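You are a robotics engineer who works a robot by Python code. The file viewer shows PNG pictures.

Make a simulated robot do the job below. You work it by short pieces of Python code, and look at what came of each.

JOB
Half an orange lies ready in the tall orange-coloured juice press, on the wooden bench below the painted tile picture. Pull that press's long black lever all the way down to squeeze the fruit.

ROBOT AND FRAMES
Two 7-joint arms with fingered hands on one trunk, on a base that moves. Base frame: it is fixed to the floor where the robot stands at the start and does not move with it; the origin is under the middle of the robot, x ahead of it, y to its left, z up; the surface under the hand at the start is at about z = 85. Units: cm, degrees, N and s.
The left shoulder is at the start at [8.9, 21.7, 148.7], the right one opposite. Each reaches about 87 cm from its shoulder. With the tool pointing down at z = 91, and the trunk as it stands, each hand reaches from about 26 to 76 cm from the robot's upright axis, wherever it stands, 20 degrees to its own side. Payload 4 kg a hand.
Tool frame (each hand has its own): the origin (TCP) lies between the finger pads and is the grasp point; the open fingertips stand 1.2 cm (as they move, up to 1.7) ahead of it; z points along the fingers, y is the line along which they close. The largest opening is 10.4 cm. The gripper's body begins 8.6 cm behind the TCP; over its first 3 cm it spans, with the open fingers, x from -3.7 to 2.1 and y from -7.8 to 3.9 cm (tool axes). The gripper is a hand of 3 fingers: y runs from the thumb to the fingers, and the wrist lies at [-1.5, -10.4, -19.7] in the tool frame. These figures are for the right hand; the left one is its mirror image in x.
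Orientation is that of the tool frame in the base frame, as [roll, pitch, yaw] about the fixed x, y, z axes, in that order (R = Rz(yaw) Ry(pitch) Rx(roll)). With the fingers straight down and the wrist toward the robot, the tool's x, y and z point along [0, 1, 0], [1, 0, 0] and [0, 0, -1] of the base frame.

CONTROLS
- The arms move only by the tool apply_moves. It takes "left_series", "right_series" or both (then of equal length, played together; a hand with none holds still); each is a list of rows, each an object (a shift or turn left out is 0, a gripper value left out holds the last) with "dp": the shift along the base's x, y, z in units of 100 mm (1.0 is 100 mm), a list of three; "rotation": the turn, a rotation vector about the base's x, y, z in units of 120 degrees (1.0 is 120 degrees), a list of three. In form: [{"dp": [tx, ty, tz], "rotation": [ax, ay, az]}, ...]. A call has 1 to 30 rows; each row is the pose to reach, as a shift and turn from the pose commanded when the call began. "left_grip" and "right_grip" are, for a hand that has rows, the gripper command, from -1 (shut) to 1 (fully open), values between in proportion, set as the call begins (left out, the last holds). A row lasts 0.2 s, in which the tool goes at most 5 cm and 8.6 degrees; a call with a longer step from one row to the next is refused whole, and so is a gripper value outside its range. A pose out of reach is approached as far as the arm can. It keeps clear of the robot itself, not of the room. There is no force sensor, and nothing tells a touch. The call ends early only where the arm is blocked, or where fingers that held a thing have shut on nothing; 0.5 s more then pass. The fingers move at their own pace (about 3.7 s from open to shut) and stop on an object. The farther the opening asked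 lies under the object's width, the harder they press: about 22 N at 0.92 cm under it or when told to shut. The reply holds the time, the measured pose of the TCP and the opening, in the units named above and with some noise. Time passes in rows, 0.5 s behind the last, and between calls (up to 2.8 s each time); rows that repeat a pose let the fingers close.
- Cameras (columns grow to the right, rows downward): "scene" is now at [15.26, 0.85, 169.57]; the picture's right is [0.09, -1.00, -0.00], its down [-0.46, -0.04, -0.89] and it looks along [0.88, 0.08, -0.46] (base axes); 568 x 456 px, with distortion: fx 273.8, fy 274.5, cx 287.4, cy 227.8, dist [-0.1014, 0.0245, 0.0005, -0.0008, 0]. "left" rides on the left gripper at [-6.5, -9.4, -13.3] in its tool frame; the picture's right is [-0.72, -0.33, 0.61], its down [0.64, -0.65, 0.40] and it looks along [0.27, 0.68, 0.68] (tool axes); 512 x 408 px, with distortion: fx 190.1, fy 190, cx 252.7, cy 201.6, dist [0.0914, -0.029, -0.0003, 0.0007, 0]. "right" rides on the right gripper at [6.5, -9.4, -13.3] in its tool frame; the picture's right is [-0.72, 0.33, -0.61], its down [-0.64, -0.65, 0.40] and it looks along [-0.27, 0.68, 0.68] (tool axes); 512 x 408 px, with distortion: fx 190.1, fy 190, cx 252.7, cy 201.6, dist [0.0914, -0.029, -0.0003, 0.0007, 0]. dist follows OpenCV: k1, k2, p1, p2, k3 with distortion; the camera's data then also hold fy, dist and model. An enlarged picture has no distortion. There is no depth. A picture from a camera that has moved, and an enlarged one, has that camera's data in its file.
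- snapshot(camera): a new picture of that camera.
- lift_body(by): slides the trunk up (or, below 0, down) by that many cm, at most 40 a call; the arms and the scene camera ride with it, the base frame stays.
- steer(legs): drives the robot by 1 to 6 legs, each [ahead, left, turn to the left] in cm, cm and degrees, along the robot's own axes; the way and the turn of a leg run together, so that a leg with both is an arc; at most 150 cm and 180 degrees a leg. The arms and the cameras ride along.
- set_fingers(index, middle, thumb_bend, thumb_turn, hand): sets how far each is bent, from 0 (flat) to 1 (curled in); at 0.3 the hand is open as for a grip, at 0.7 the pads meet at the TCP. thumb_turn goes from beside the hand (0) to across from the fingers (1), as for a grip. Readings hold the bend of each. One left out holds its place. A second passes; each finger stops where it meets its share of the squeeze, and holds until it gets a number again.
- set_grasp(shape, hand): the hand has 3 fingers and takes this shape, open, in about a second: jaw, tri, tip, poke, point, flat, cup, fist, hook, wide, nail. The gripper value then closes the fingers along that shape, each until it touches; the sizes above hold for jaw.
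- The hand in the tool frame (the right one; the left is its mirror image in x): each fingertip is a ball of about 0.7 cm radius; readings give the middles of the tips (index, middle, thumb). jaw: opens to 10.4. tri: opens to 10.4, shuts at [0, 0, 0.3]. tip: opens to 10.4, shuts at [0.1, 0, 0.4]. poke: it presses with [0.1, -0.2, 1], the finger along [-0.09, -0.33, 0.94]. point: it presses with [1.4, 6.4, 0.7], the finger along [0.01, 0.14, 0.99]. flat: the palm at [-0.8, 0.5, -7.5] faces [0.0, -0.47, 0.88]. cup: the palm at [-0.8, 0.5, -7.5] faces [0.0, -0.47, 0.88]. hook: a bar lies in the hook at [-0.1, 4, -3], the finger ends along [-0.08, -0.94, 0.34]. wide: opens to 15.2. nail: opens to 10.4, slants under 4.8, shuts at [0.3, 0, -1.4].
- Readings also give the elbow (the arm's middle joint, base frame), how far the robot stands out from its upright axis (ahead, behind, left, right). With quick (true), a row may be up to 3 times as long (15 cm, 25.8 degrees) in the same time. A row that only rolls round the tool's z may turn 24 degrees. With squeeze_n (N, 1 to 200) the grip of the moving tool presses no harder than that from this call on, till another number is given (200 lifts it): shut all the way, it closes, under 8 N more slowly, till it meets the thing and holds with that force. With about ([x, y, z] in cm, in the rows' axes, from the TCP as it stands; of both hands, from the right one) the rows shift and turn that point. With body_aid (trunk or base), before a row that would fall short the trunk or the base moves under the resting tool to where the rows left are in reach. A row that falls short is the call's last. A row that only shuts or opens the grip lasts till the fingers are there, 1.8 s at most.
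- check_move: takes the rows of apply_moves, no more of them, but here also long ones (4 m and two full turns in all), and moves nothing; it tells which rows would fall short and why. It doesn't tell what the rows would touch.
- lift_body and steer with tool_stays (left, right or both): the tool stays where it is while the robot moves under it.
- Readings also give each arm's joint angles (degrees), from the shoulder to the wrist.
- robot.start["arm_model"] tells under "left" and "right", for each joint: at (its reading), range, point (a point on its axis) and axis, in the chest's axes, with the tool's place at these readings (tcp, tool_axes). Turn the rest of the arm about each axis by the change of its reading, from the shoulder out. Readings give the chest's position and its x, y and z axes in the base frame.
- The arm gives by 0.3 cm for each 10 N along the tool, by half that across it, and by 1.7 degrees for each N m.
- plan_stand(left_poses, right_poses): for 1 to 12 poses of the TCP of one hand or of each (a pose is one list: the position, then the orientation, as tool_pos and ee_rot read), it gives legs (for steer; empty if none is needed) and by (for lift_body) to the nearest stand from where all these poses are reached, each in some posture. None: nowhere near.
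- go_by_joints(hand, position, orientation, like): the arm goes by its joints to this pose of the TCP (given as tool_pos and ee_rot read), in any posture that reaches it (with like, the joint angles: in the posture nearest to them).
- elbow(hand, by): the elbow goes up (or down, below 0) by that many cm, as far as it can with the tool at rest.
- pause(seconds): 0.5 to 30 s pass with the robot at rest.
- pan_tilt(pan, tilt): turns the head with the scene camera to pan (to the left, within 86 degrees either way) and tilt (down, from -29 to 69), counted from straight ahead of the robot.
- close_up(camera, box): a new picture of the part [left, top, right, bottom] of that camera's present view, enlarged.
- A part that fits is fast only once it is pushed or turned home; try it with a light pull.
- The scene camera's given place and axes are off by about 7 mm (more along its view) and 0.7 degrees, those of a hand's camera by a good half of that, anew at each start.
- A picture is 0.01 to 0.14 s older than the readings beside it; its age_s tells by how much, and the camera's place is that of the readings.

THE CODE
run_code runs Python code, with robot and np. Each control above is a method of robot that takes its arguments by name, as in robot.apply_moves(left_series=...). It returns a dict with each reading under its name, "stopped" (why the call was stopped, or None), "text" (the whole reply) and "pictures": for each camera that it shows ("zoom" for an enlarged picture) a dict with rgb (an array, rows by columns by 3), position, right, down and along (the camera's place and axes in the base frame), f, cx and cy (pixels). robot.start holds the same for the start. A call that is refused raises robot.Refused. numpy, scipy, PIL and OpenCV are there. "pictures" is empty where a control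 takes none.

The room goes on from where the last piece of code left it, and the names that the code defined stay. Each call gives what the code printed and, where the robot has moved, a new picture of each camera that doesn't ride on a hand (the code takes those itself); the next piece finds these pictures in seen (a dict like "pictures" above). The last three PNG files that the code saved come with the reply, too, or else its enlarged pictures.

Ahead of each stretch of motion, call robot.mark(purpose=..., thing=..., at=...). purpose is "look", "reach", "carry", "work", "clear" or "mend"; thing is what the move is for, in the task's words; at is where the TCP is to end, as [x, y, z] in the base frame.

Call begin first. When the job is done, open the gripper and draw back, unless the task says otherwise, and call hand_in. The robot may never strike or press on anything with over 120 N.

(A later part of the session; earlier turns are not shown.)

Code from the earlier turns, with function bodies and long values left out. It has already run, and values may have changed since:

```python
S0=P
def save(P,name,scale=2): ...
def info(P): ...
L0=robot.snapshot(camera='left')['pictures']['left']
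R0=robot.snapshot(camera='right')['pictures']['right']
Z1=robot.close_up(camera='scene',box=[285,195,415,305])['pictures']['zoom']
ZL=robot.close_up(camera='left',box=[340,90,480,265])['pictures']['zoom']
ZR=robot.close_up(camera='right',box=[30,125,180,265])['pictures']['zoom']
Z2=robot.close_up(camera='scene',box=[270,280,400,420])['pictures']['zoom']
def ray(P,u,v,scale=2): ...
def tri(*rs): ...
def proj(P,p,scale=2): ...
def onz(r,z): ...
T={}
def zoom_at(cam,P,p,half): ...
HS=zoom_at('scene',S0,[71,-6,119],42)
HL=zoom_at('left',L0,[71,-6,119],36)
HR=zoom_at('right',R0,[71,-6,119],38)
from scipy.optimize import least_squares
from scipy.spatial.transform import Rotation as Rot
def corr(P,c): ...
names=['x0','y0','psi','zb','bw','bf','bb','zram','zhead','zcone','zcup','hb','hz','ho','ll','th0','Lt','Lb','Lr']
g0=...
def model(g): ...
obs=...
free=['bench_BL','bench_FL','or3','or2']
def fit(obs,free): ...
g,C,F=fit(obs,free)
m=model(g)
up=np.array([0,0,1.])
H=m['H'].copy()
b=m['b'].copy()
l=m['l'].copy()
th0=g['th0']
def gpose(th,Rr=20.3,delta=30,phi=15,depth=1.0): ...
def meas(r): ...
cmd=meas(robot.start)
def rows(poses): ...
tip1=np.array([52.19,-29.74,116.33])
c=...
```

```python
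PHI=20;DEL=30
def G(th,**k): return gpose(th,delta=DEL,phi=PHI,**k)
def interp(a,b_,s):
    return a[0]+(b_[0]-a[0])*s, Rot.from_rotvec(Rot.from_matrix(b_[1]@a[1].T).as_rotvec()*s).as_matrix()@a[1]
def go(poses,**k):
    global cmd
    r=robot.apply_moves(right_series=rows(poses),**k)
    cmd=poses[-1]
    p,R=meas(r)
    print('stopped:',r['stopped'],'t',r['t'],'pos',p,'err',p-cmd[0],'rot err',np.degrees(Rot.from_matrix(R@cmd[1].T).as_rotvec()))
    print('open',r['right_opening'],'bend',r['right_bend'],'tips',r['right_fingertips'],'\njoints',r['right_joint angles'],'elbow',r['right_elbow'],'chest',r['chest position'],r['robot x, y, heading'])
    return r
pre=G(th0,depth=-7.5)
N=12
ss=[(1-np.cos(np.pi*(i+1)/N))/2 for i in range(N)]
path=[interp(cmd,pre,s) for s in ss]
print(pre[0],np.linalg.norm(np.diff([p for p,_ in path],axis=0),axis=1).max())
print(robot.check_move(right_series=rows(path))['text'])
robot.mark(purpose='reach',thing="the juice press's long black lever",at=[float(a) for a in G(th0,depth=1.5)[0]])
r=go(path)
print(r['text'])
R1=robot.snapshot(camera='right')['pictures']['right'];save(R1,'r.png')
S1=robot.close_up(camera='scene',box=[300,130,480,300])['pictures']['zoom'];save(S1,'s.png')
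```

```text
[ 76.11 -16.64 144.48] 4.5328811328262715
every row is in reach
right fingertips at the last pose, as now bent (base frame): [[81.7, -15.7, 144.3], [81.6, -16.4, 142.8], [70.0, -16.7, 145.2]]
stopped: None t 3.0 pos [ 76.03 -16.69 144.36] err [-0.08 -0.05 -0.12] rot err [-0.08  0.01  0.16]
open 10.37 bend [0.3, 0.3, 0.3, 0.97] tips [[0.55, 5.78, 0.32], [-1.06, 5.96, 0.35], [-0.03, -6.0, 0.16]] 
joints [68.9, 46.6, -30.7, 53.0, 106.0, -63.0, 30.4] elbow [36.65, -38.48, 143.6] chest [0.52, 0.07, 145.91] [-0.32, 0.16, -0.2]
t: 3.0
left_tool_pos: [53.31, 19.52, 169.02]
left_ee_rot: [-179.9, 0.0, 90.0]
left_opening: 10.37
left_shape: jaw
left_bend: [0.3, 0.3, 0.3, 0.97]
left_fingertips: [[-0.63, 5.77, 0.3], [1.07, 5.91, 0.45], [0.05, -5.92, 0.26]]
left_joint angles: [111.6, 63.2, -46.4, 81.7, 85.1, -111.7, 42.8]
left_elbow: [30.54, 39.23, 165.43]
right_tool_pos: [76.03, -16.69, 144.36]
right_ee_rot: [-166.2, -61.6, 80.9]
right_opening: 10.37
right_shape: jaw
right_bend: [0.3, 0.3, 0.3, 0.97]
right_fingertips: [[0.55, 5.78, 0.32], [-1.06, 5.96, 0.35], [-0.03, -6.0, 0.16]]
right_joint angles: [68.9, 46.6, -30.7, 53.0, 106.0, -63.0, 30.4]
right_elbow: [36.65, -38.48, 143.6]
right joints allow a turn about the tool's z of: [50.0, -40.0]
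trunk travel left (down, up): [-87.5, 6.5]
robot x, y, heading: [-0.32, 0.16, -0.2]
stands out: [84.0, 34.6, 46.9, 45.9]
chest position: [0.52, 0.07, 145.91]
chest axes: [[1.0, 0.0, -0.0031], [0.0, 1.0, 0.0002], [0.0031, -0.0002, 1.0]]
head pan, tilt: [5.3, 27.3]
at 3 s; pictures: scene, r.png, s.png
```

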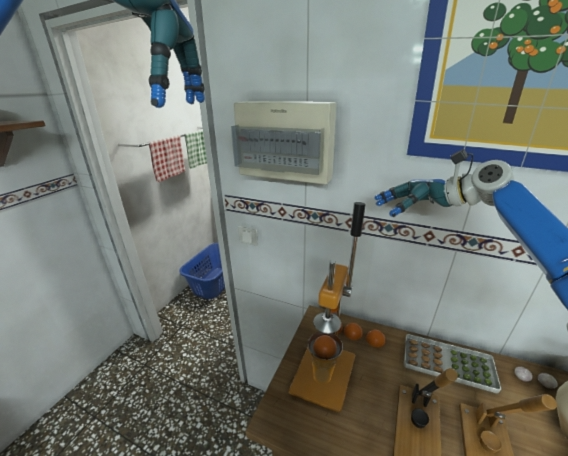

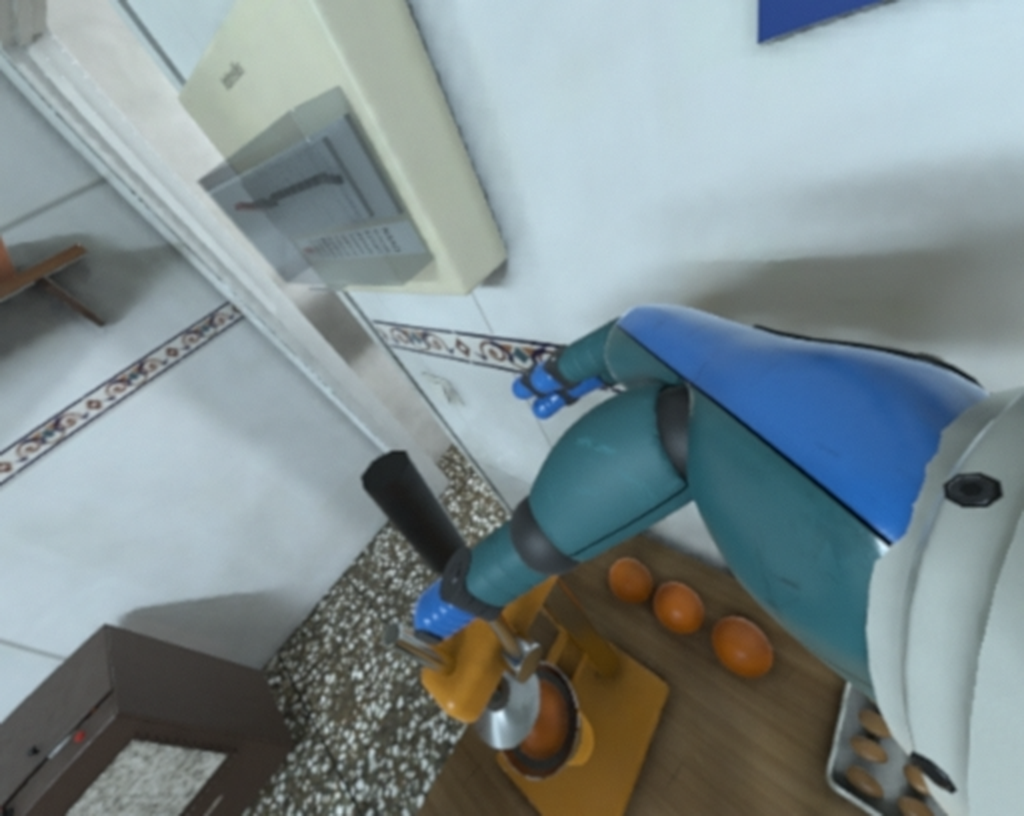

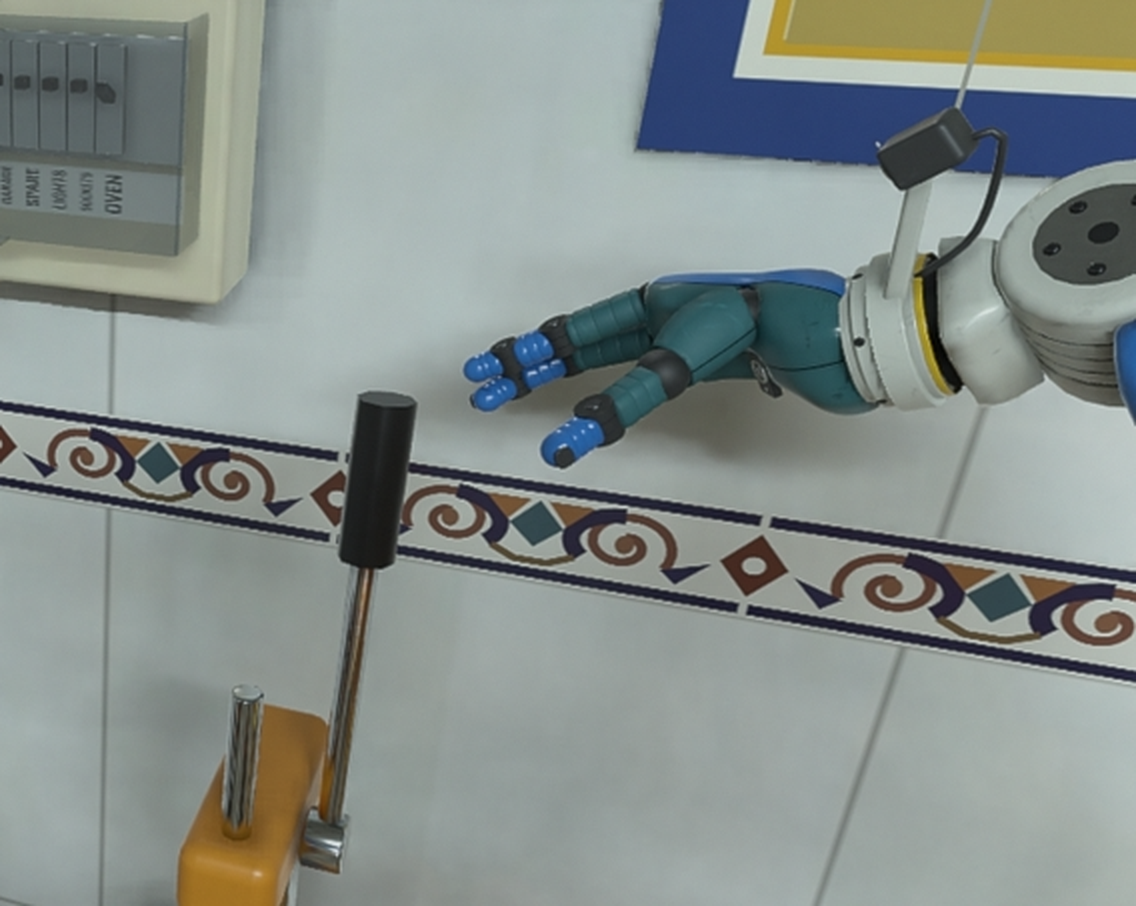

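```python
for n in ['grip_top','hub_out','ram_top','base_BR']: print(n,proj(corr(R1,C['r']),m[n]))
p,R=meas(r)
for t in r['right_fingertips']: print(proj(corr(S1,C['s']),p+R@t),proj(corr(R1,C['r']),p+R@t))
RA=robot.close_up(camera='right',box=[165,180,290,280])['pictures']['zoom'];save(RA,'a.png')
RB=robot.close_up(camera='right',box=[185,270,395,400])['pictures']['zoom'];save(RB,'b.png')
LA=zoom_at('left',L0,[76,-15,143],45);save(LA,'c.png')
for t in r['right_fingertips']: print(proj(corr(LA,C['l']),p+R@t))
print(proj(corr(RA,C['r']),m['grip_top']))
for n in ['hub_out','ram_top','base_BR']: print(n,proj(corr(RB,C['r']),m[n]))
```

```text
grip_top [388.43 468.17]
hub_out [530.74 661.89]
ram_top [393.73 632.24]
base_BR [667.75 683.8 ]
[483.62 372.29] [524.62 394.51]
[493.85 399.04] [544.99 410.95]
[568.8  453.38] [437.85 623.59]
[332.82 294.26]
[364.85 319.02]
[871.52 349.78]
[233.86 443.58]
hub_out [397.02 413.81]
ram_top [ 61.26 341.94]
base_BR [727.06 458.48]
at 3 s; pictures: a.png, b.png, c.png
```

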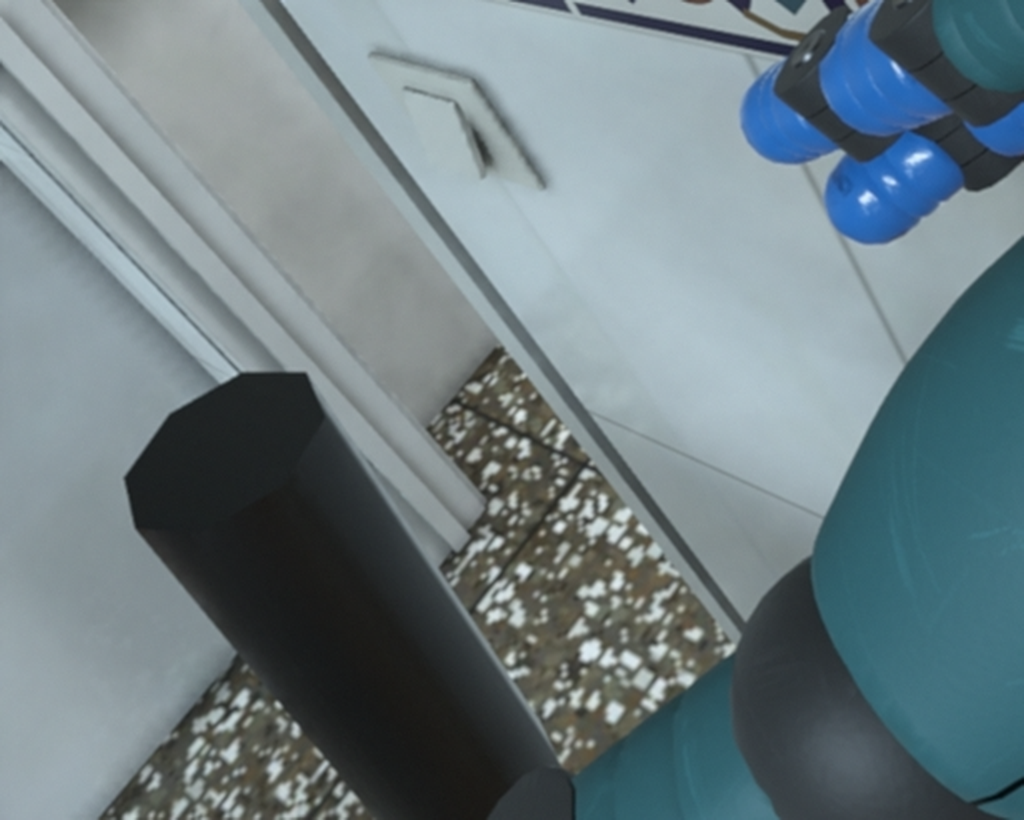

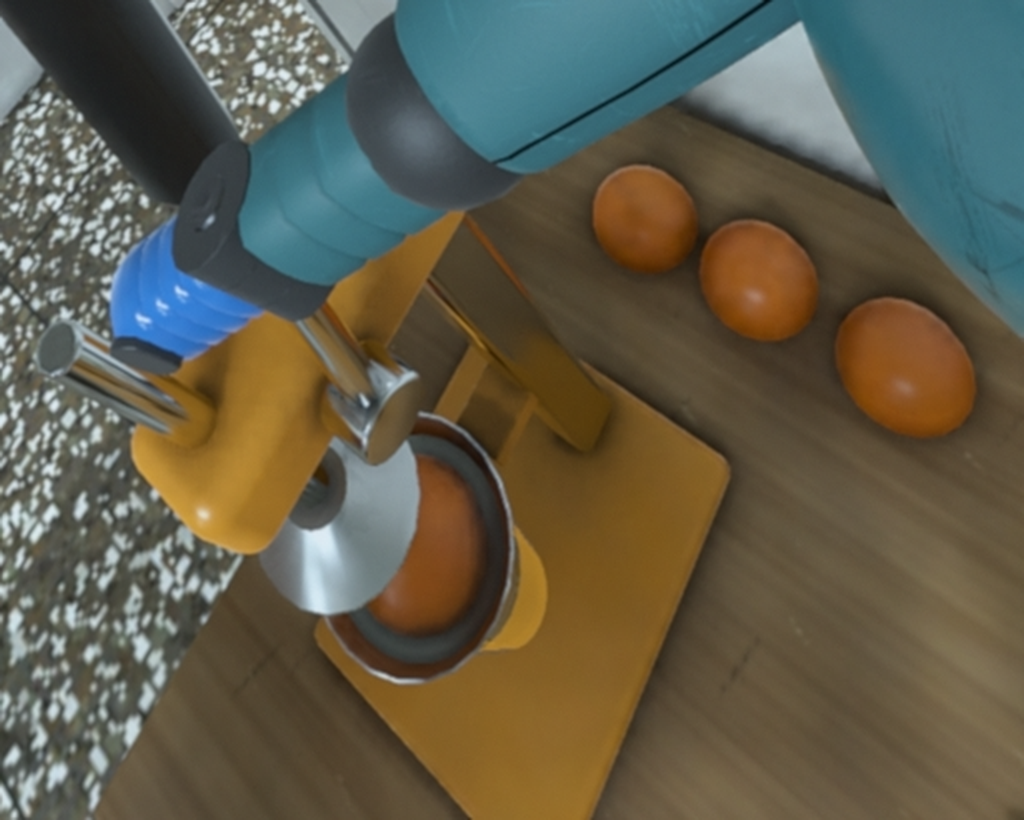

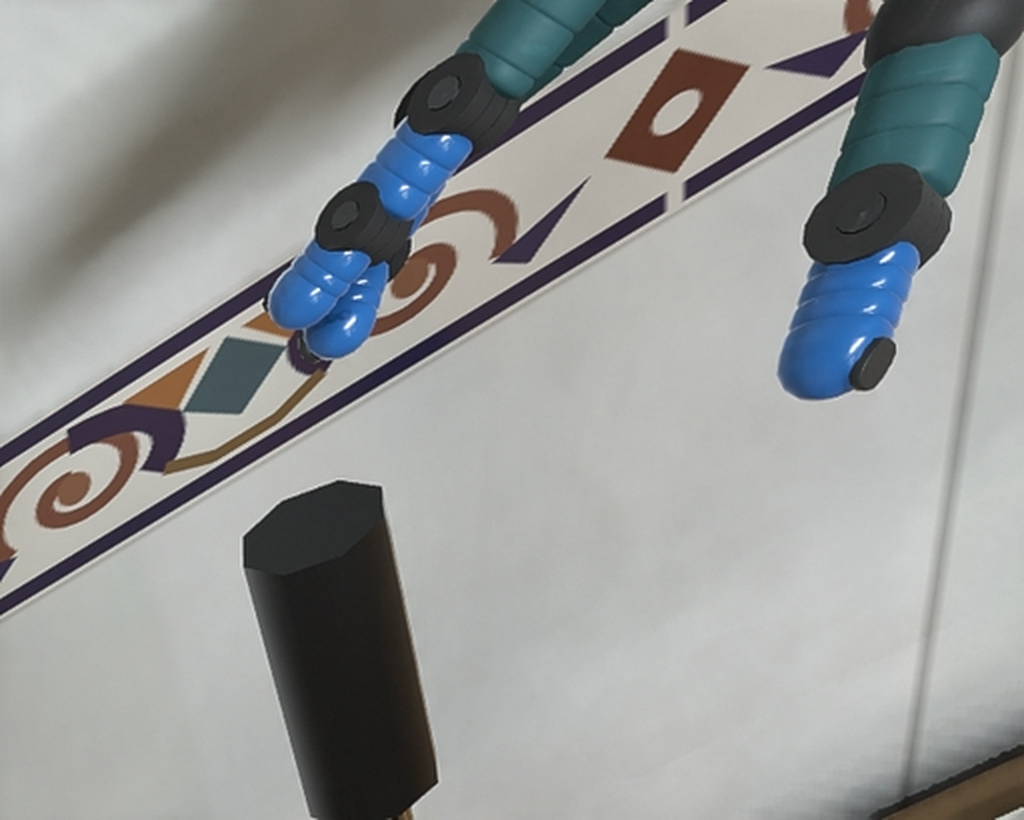

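```python
tipsW=[p+R@t for t in r['right_fingertips']]
_model=model
def model(g):
    mm=_model(g);mm.update(f0=tipsW[0],f1=tipsW[1],f2=tipsW[2]);return mm
obs2=obs+[('grip_top','r',RA,228,450,5),('hub_out','r',RB,394,418,3),('ram_top','r',RB,57,348,2),('base_BR','r',RB,730,462,3),('or3','r',RB,905,367,4),('or2','r',RB,759,280,3),
('grip_top','l',LA,314,527,3),('grip_top','s',S1,387,399,1.5),
('f0','l',LA,299,300,6),('f1','l',LA,335,331,6),('f2','l',LA,826,362,8),
('f0','s',S1,477,368,2.5),('f1','s',S1,487,396,2.5),('f2','s',S1,559,450,3),
('f0','r',RA,785,120,10),('f1','r',RA,868,200,10)]
g2,C2,F2=fit(obs2,free);m2=model(g2)
for n in ['H','grip_top','b']: print(n,m[n],m2[n])
for n,c,P,u,v,sd in obs2[-16:]: print(n,c,proj(corr(P,C2[c]),{**m2,**F2}[n])-[u,v])
info(LA)
```

```text
cost 14.480076606070662 130
{'x0': (np.float64(69.9), np.float64(0.1)), 'y0': (np.float64(-4.56), np.float64(0.07)), 'psi': (np.float64(-17.29), np.float64(0.28)), 'zb': (np.float64(86.25), np.float64(0.52)), 'bw': (np.float64(8.26), np.float64(0.08)), 'bf': (np.float64(-8.71), np.float64(0.13)), 'bb': (np.float64(12.9), np.float64(0.21)), 'zram': (np.float64(131.97), np.float64(0.12)), 'zhead': (np.float64(123.63), np.float64(0.17)), 'zcone': (np.float64(111.52), np.float64(0.27)), 'zcup': (np.float64(2754.64), np.float64(0.0)), 'hb': (np.float64(4.03), np.float64(0.08)), 'hz': (np.float64(121.04), np.float64(0.19)), 'ho': (np.float64(-4.92), np.float64(0.07)), 'll': (np.float64(-4.01), np.float64(0.05)), 'th0': (np.float64(-6.99), np.float64(0.27)), 'Lt': (np.float64(24.11), np.float64(0.17)), 'Lb': (np.float64(16.09), np.float64(0.16)), 'Lr': (np.float64(1.48), np.float64(0.12))}
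{'s': array([-0.03,  0.07, -0.39, -0.2 , -0.15,  0.69]), 'l': array([ 0.26, -0.21, -0.28,  0.16,  0.23,  0.06]), 'r': array([ 0.01,  0.2 , -0.17, -0.13, -0.09, -0.24])} {'bench_BL': array([105.35,   0.46,  84.13]), 'bench_FL': array([51.87, 16.74, 84.13]), 'or3': array([ 87.3 , -25.12,  85.73]), 'or2': array([ 90.32, -16.95,  85.72])}
H [ 73.04  -9.3  120.87] [ 72.56  -9.59 121.04]
grip_top [ 75.83 -10.16 144.9 ] [ 75.36 -10.47 144.98]
b [ 0.96 -0.3   0.  ] [ 0.95 -0.3   0.  ]
grip_top r [-1.42 -0.24]
hub_out r [2.21 1.17]
ram_top r [ 0.49 -0.61]
base_BR r [-0.75  0.27]
or3 r [-1.53  1.41]
or2 r [-2.12  0.31]
grip_top l [-1.01  0.19]
grip_top s [ 0.52 -0.35]
f0 l [5.22 3.47]
f1 l [ 1.34 -3.19]
f2 l [ 5.52 -2.28]
f0 s [-1.48  1.5 ]
f1 s [-1.23  0.15]
f2 s [0.37 0.79]
f0 r [4.78 1.52]
f1 r [  5.74 -10.16]
{'position': array([ 43.88,  12.97, 182.19]), 'right': array([-0.33, -0.72, -0.61]), 'down': array([-0.65,  0.64, -0.4 ]), 'along': array([ 0.68,  0.27, -0.68]), 'f': 910.2, 'cx': -488.3, 'cy': 715.9, 'age_s': 0.037} (410, 512, 3)
at 3 s; pictures: none, as the robot has not moved
```

```python
g,C,F,m=g2,C2,F2,m2
H=m['H'].copy();b=m['b'].copy();l=m['l'].copy();th0=g['th0']
def GG(th): return G(th,depth=1.5,Rr=20.6)
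gp=GG(th0)
N=6
path=[interp(cmd,gp,(1-np.cos(np.pi*(i+1)/N))/2) for i in range(N)]+[gp]*7
robot.mark(purpose='reach',thing="the juice press's long black lever",at=[float(a) for a in gp[0]])
r=go(path,right_grip=-1)
R2=robot.snapshot(camera='right')['pictures']['right'];save(R2,'r.png')
LA=zoom_at('left',L0,[75,-12,141],50);save(LA,'c.png')
S2=robot.close_up(camera='scene',box=[300,170,450,310])['pictures']['zoom'];save(S2,'s.png')
```

```text
stopped: None t 6.0 pos [ 74.76  -8.92 140.74] err [-0.05  0.1  -0.06] rot err [-0.22 -0.14 -0.02]
open 1.75 bend [0.65, 0.61, 0.62, 1.0] tips [[0.56, 1.2, 0.53], [-1.11, 1.88, 0.39], [0.05, -1.77, 0.25]] 
joints [65.4, 44.4, -35.9, 65.0, 101.3, -53.0, 40.3] elbow [36.26, -37.68, 141.34] chest [0.51, -0.02, 145.76] [-0.32, 0.16, -0.2]
at 6 s; pictures: scene, r.png, c.png, s.png
```

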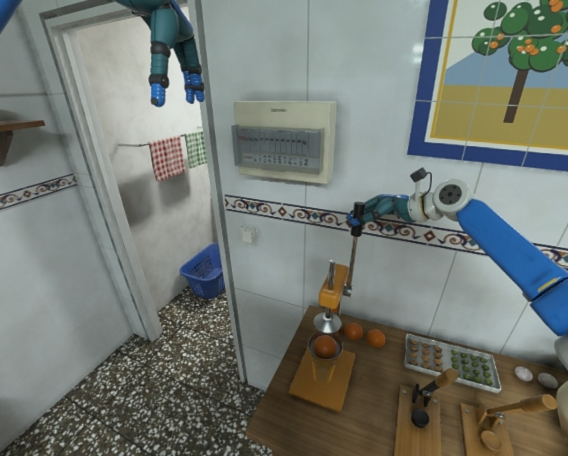

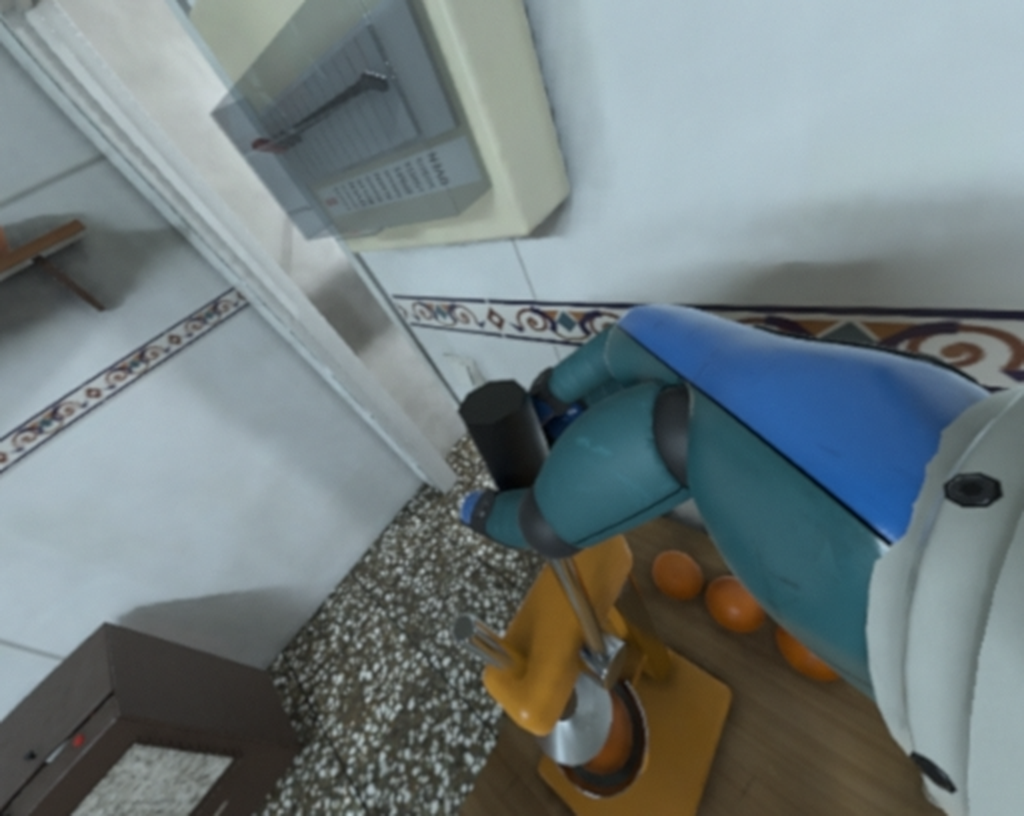

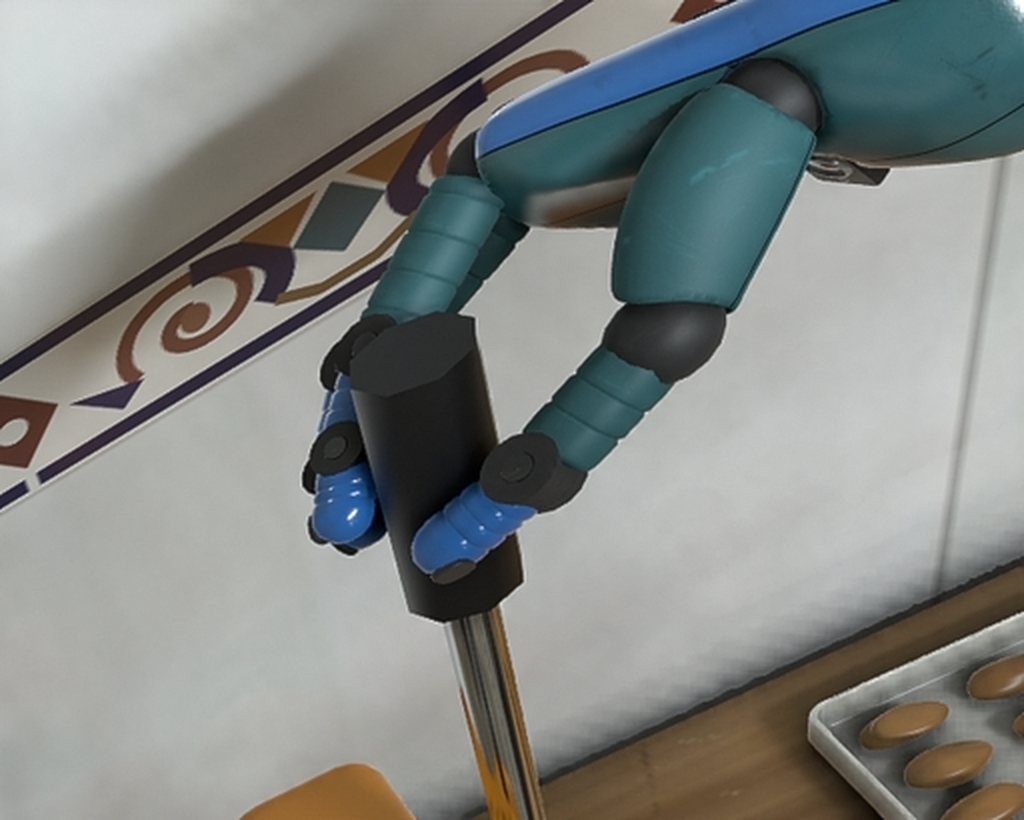

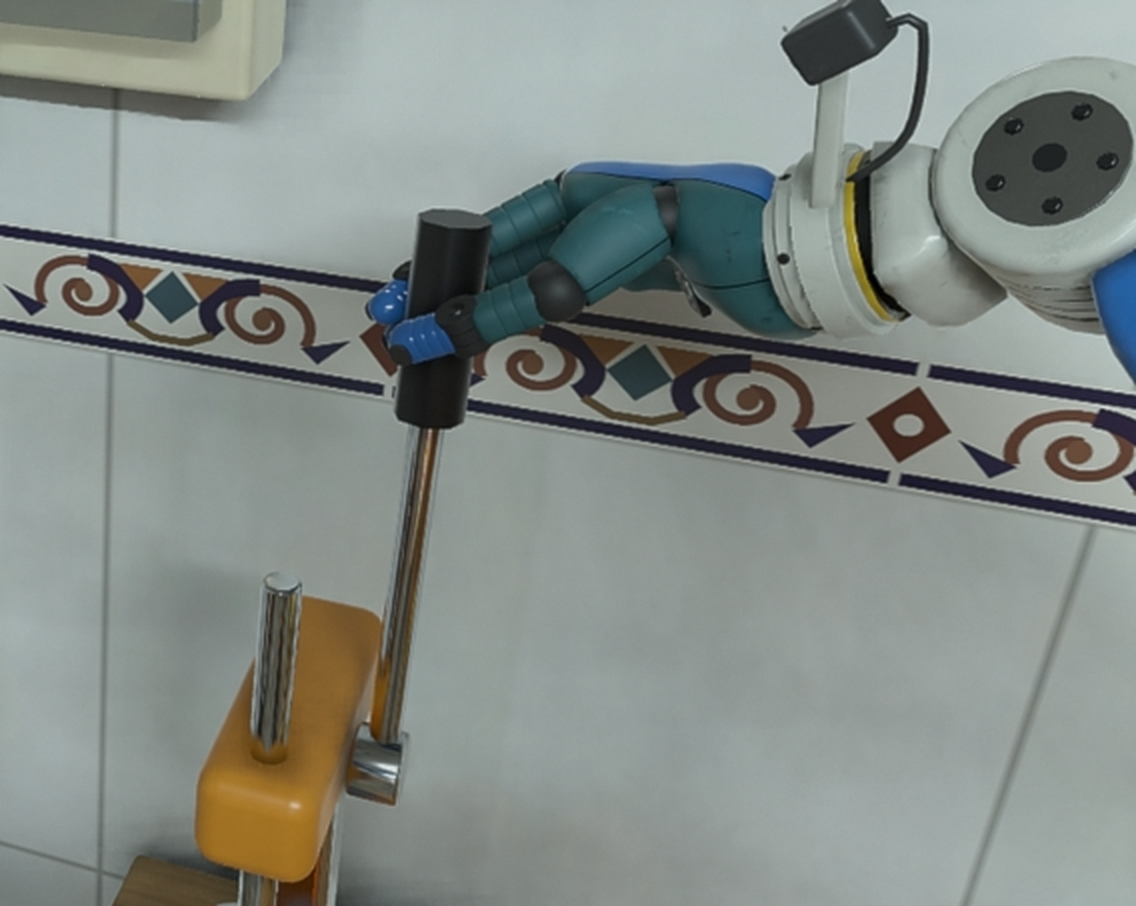

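```python
ths=th0+np.cumsum([2,4,5,5,5,5,5,5,5,5,5,4,2])
robot.mark(purpose='work',thing="the juice press's long black lever",at=[float(a) for a in GG(ths[-1])[0]])
r=go([GG(t) for t in ths]);thc=ths[-1];print(thc)
def look():
    global SA,LA,RA2
    SA=robot.close_up(camera='scene',box=[255,245,430,410])['pictures']['zoom'];save(SA,'s.png')
    LA=zoom_at('left',L0,[64,-6,122],70);save(LA,'l.png')
    RA2=robot.snapshot(camera='right')['pictures']['right'];save(RA2,'r.png')
    t=np.radians(thc);top=H+g['Lt']*(up*np.cos(t)-b*np.sin(t))
    for P,c in [(SA,'s'),(LA,'l'),(RA2,'r')]:
        Q=corr(P,C[c]);print(c,'top',proj(Q,top),'hub',proj(Q,m['hub_out']),'FL',proj(Q,m['base_FL']),'FR',proj(Q,m['base_FR']))
look()
```

```text
stopped: None t 9.3 pos [ 58.16  -3.11 133.11] err [ 0.03  0.72 -0.35] rot err [-0.55  0.49 -0.39]
open 1.04 bend [0.71, 0.68, 0.66, 1.0] tips [[0.83, 0.39, 0.3], [-0.98, 1.09, 0.14], [0.19, -0.82, 0.14]] 
joints [26.6, 47.1, -30.2, 121.4, 24.8, -23.7, 56.7] elbow [23.2, -43.59, 126.93] chest [0.54, 0.47, 145.8] [-0.32, 0.16, -0.2]
50.00719693243147
Traceback (most recent call last):
  File "code12", line 13, in <module>
    look()
    ~~~~^^
  File "code12", line 8, in look
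    LA=zoom_at('left',L0,[64,-6,122],70);save(LA,'l.png')
  File "code5", line 4, in zoom_at
    return robot.close_up(camera=cam,box=[float(u-half*1.25),float(v-half),float(u+half*1.25),float(v+half)])['pictures']['zoom']
           ~~~~~~~~~~~~~~^^^^^^^^^^^^^^^^^^^^^^^^^^^^^^^^^^^^^^^^^^^^^^^^^^^^^^^^^^^^^^^^^^^^^^^^^^^^^^^^^^^^
Refused: 518.5129290589539 is not a number from 0 to 512
at 9 s; pictures: scene, s.png
```

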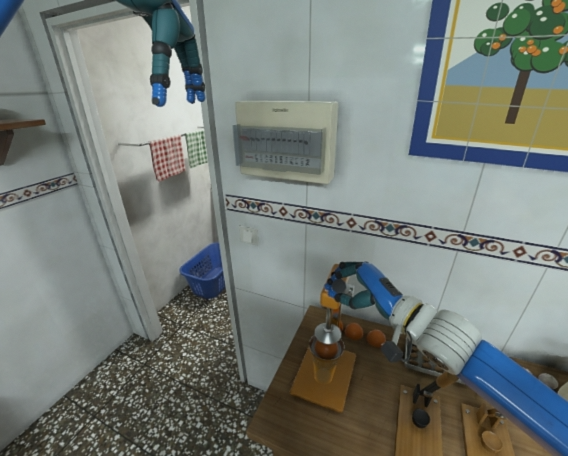

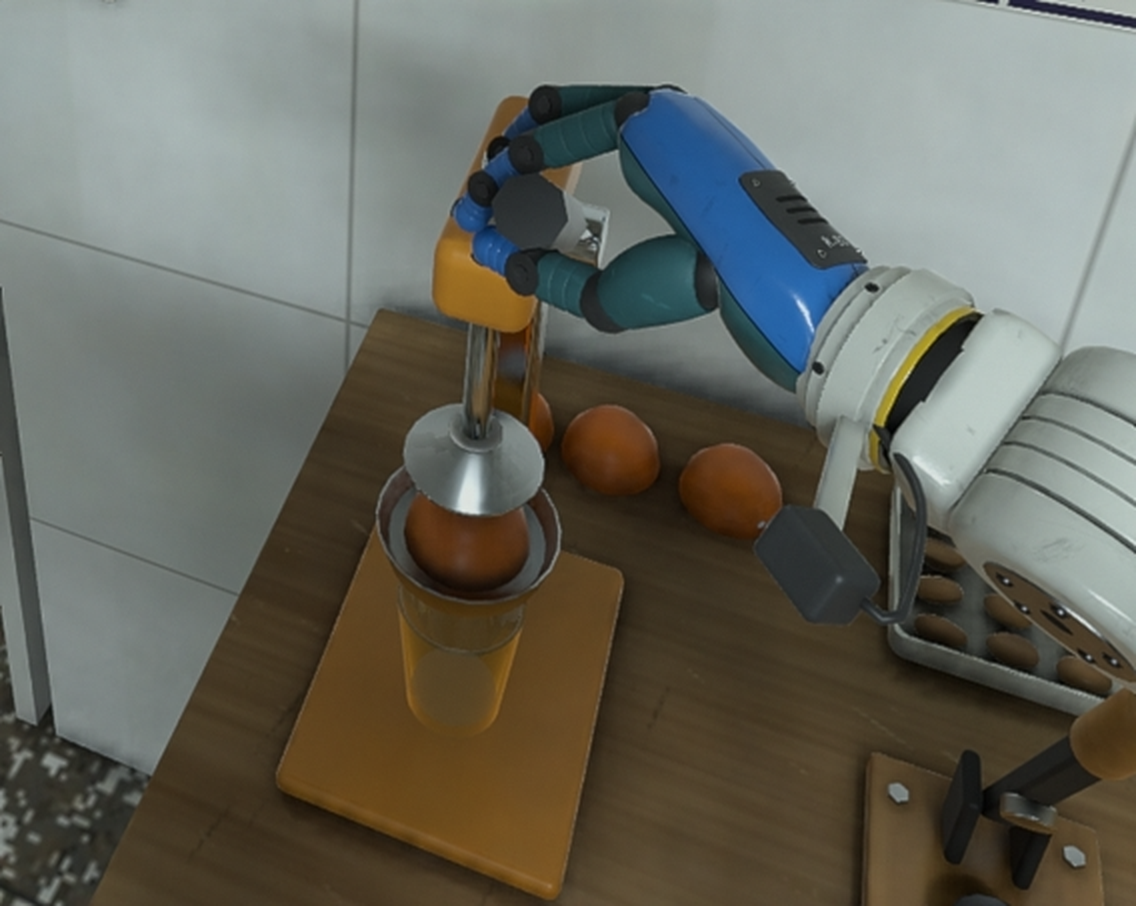

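```python
def look():
    global SA,LA,RA2
    SA=robot.close_up(camera='scene',box=[255,265,430,430])['pictures']['zoom'];save(SA,'s.png')
    LA=robot.close_up(camera='left',box=[360,140,511,290])['pictures']['zoom'];save(LA,'l.png')
    RA2=robot.snapshot(camera='right')['pictures']['right'];save(RA2,'r.png')
    t=np.radians(thc);top=H+g['Lt']*(up*np.cos(t)-b*np.sin(t))
    for P,c in [(SA,'s'),(LA,'l'),(RA2,'r')]:
        Q=corr(P,C[c]);print(c,'top',proj(Q,top),'hub',proj(Q,m['hub_out']),'FL',proj(Q,m['base_FL']),'FR',proj(Q,m['base_FR']))
look()
for dz in range(0,9): print(dz,proj(corr(LA,C['l']),m['ram_top']-dz*up),proj(corr(RA2,C['r']),m['ram_top']-dz*up),proj(corr(SA,C['s']),m['cone']-dz*up))
```

```text
s top [523.87 113.59] hub [598.36 134.12] FL [277.55 662.99] FR [552.12 775.78]
l top [726.76 347.25] hub [453.46 165.69] FL [366.79 632.6 ] FR [652.01 557.86]
r top [503.46 399.02] hub [622.05 664.96] FL [ 247.33 1037.36] FR [ 686.82 -853.67]
0 [363.63 158.56] [574.21 485.4 ] [475.66 293.47]
1 [366.04 170.18] [570.47 498.84] [474.53 306.66]
2 [368.38 181.48] [566.73 512.33] [473.41 319.68]
3 [370.66 192.46] [563.   525.87] [472.31 332.55]
4 [372.88 203.15] [559.27 539.47] [471.23 345.26]
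5 [375.04 213.55] [555.55 553.13] [470.15 357.82]
6 [377.14 223.67] [551.81 566.86] [469.09 370.23]
7 [379.18 233.53] [548.07 580.67] [468.04 382.49]
8 [381.18 243.14] [544.33 594.55] [467.   394.61]
at 9 s; pictures: s.png, l.png, r.png
```

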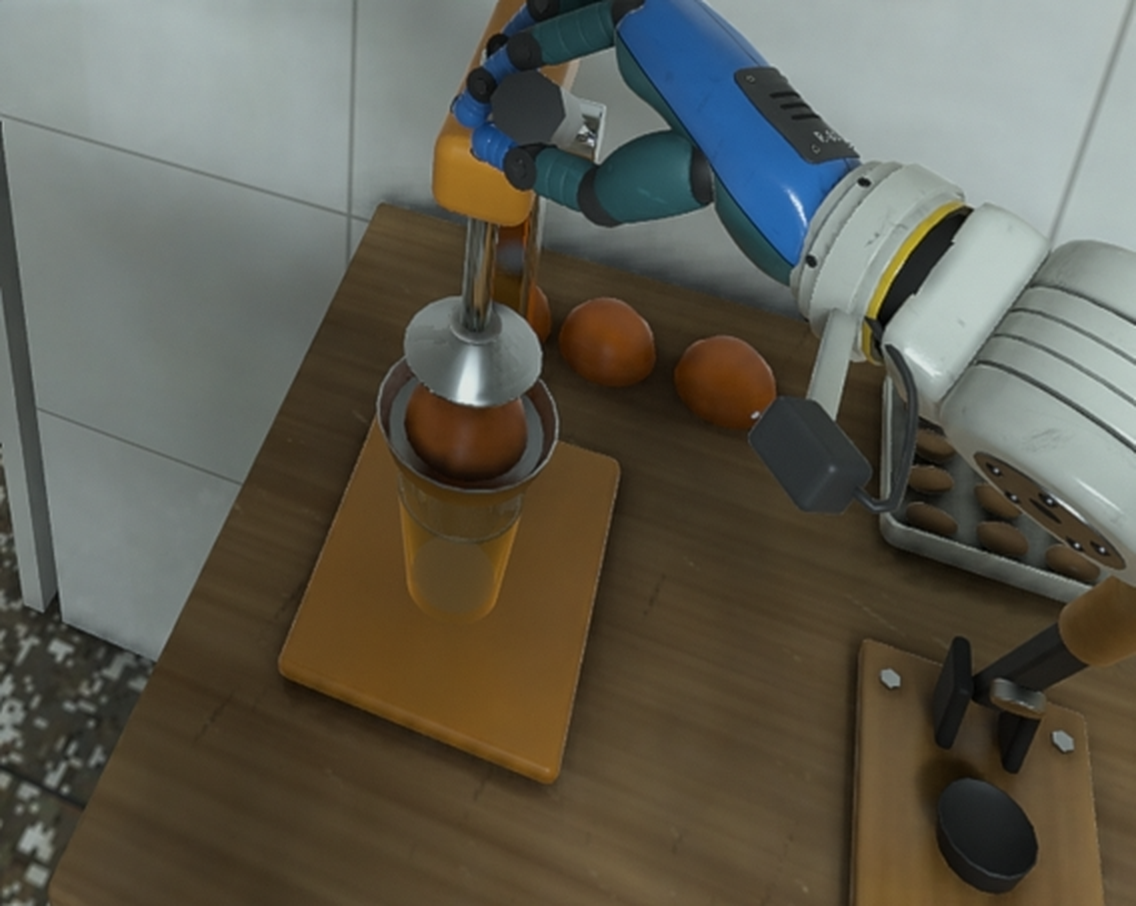

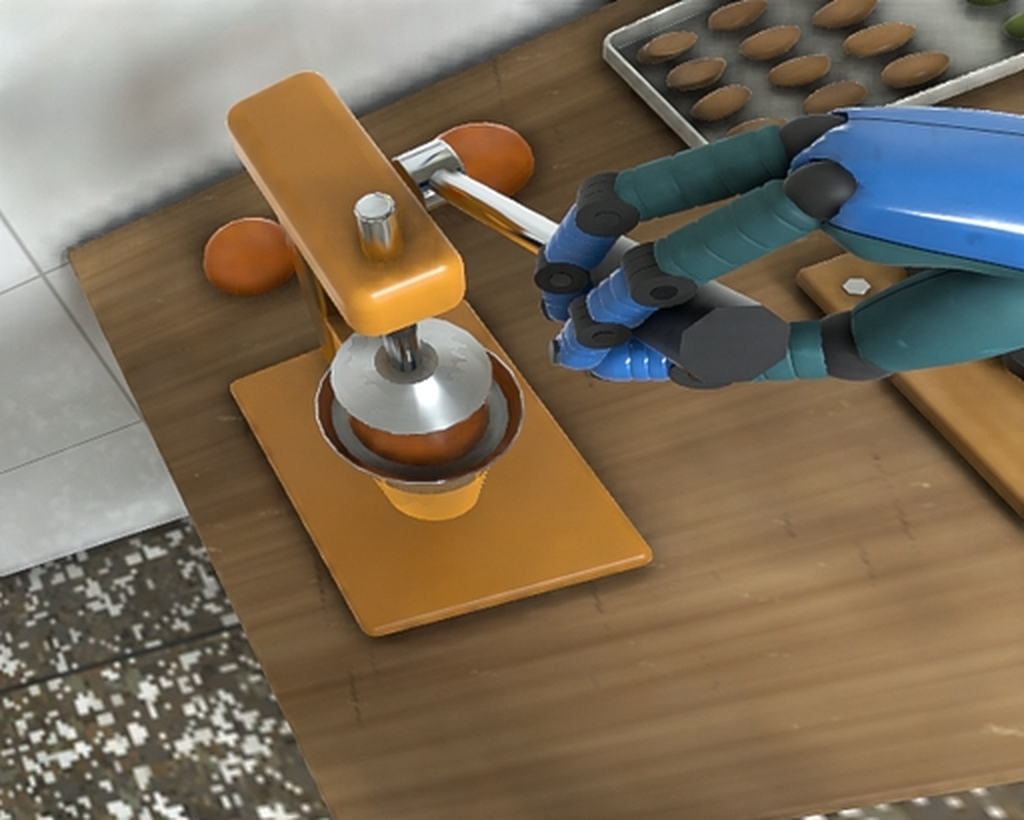

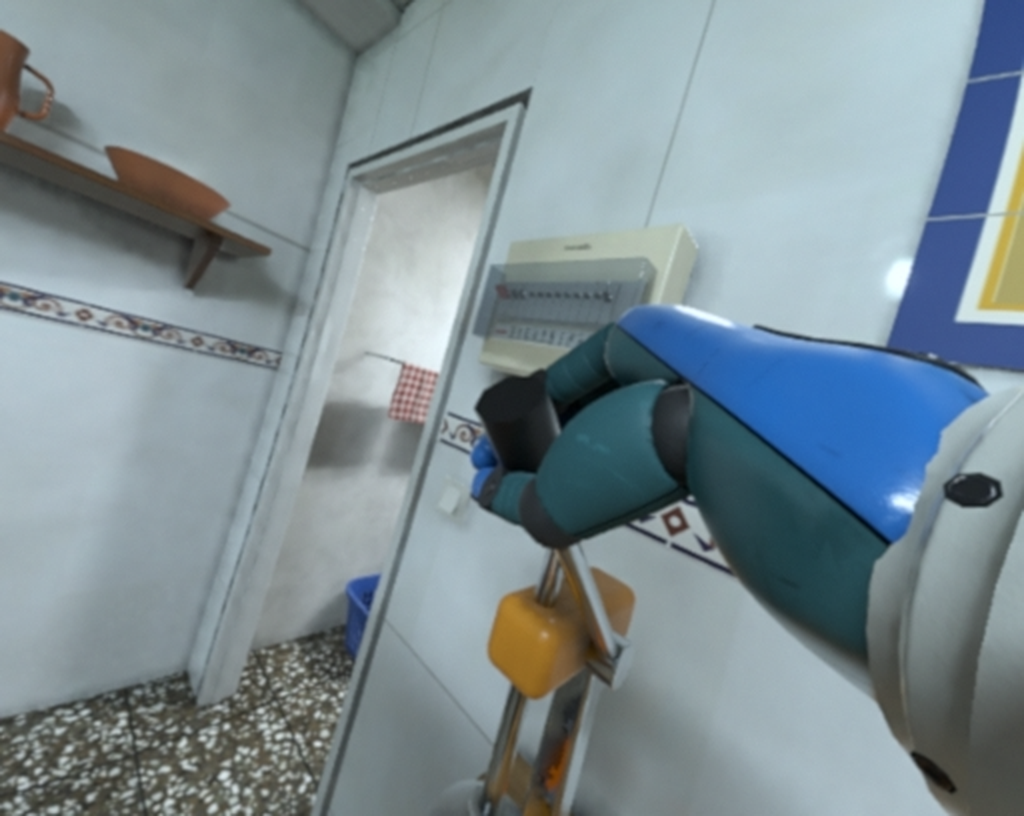

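```python
def GG(th,depth=2.5): return G(th,depth=depth,Rr=20.6)
ths=thc+np.cumsum([2,4,5,5,5,5,4,4,3,2])
path=[GG(t,depth=min(2.5,1.5+0.25*(i+1))) for i,t in enumerate(ths)]
robot.mark(purpose='work',thing="the juice press's long black lever",at=[float(a) for a in path[-1][0]])
r=go(path);thc=ths[-1];print(thc)
def errs():
    t=np.radians(thc);u=up*np.cos(t)-b*np.sin(t);n=b*np.cos(t)+up*np.sin(t);e=meas(r)[0]-cmd[0]
    print('err radial %.2f lag %.2f lateral %.2f'%(e@u,e@n,e@l))
errs();look()
for dz in range(5,11): print(dz,proj(corr(LA,C['l']),m['ram_top']-dz*up),proj(corr(SA,C['s']),m['cone']-dz*up))
```

```text
stopped: None t 11.8 pos [ 54.39  -1.37 121.03] err [-0.29  0.53  0.39] rot err [ 0.11  0.14 -0.21]
open 0.78 bend [0.71, 0.71, 0.68, 1.0] tips [[0.44, 0.42, 0.32], [-0.99, 0.69, -0.06], [0.05, -0.45, 0.02]] 
joints [6.4, 28.7, -31.1, 105.8, -7.6, 17.2, 28.3] elbow [13.13, -36.31, 117.72] chest [0.15, 0.23, 145.8] [-0.31, 0.16, -0.2]
89.00719693243147
err radial 0.44 lag 0.38 lateral 0.42
s top [455.7 508.4] hub [594.97 133.09] FL [276.49 661.24] FR [550.01 773.17]
l top [773.37 622.58] hub [447.57 165.49] FL [362.73 631.07] FR [646.93 556.68]
r top [510.   407.03] hub [629.8  678.52] FL [ 2227.95 -1446.88] FR [ 7.57e+09 -1.66e+10]
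5 [368.69 213.15] [467.9  356.36]
6 [370.88 223.24] [466.87 368.76]
7 [373.01 233.06] [465.86 381.01]
8 [375.08 242.63] [464.86 393.13]
9 [377.11 251.96] [463.88 405.1 ]
10 [379.08 261.06] [462.9  416.93]
at 12 s; pictures: scene, s.png, l.png, r.png
```

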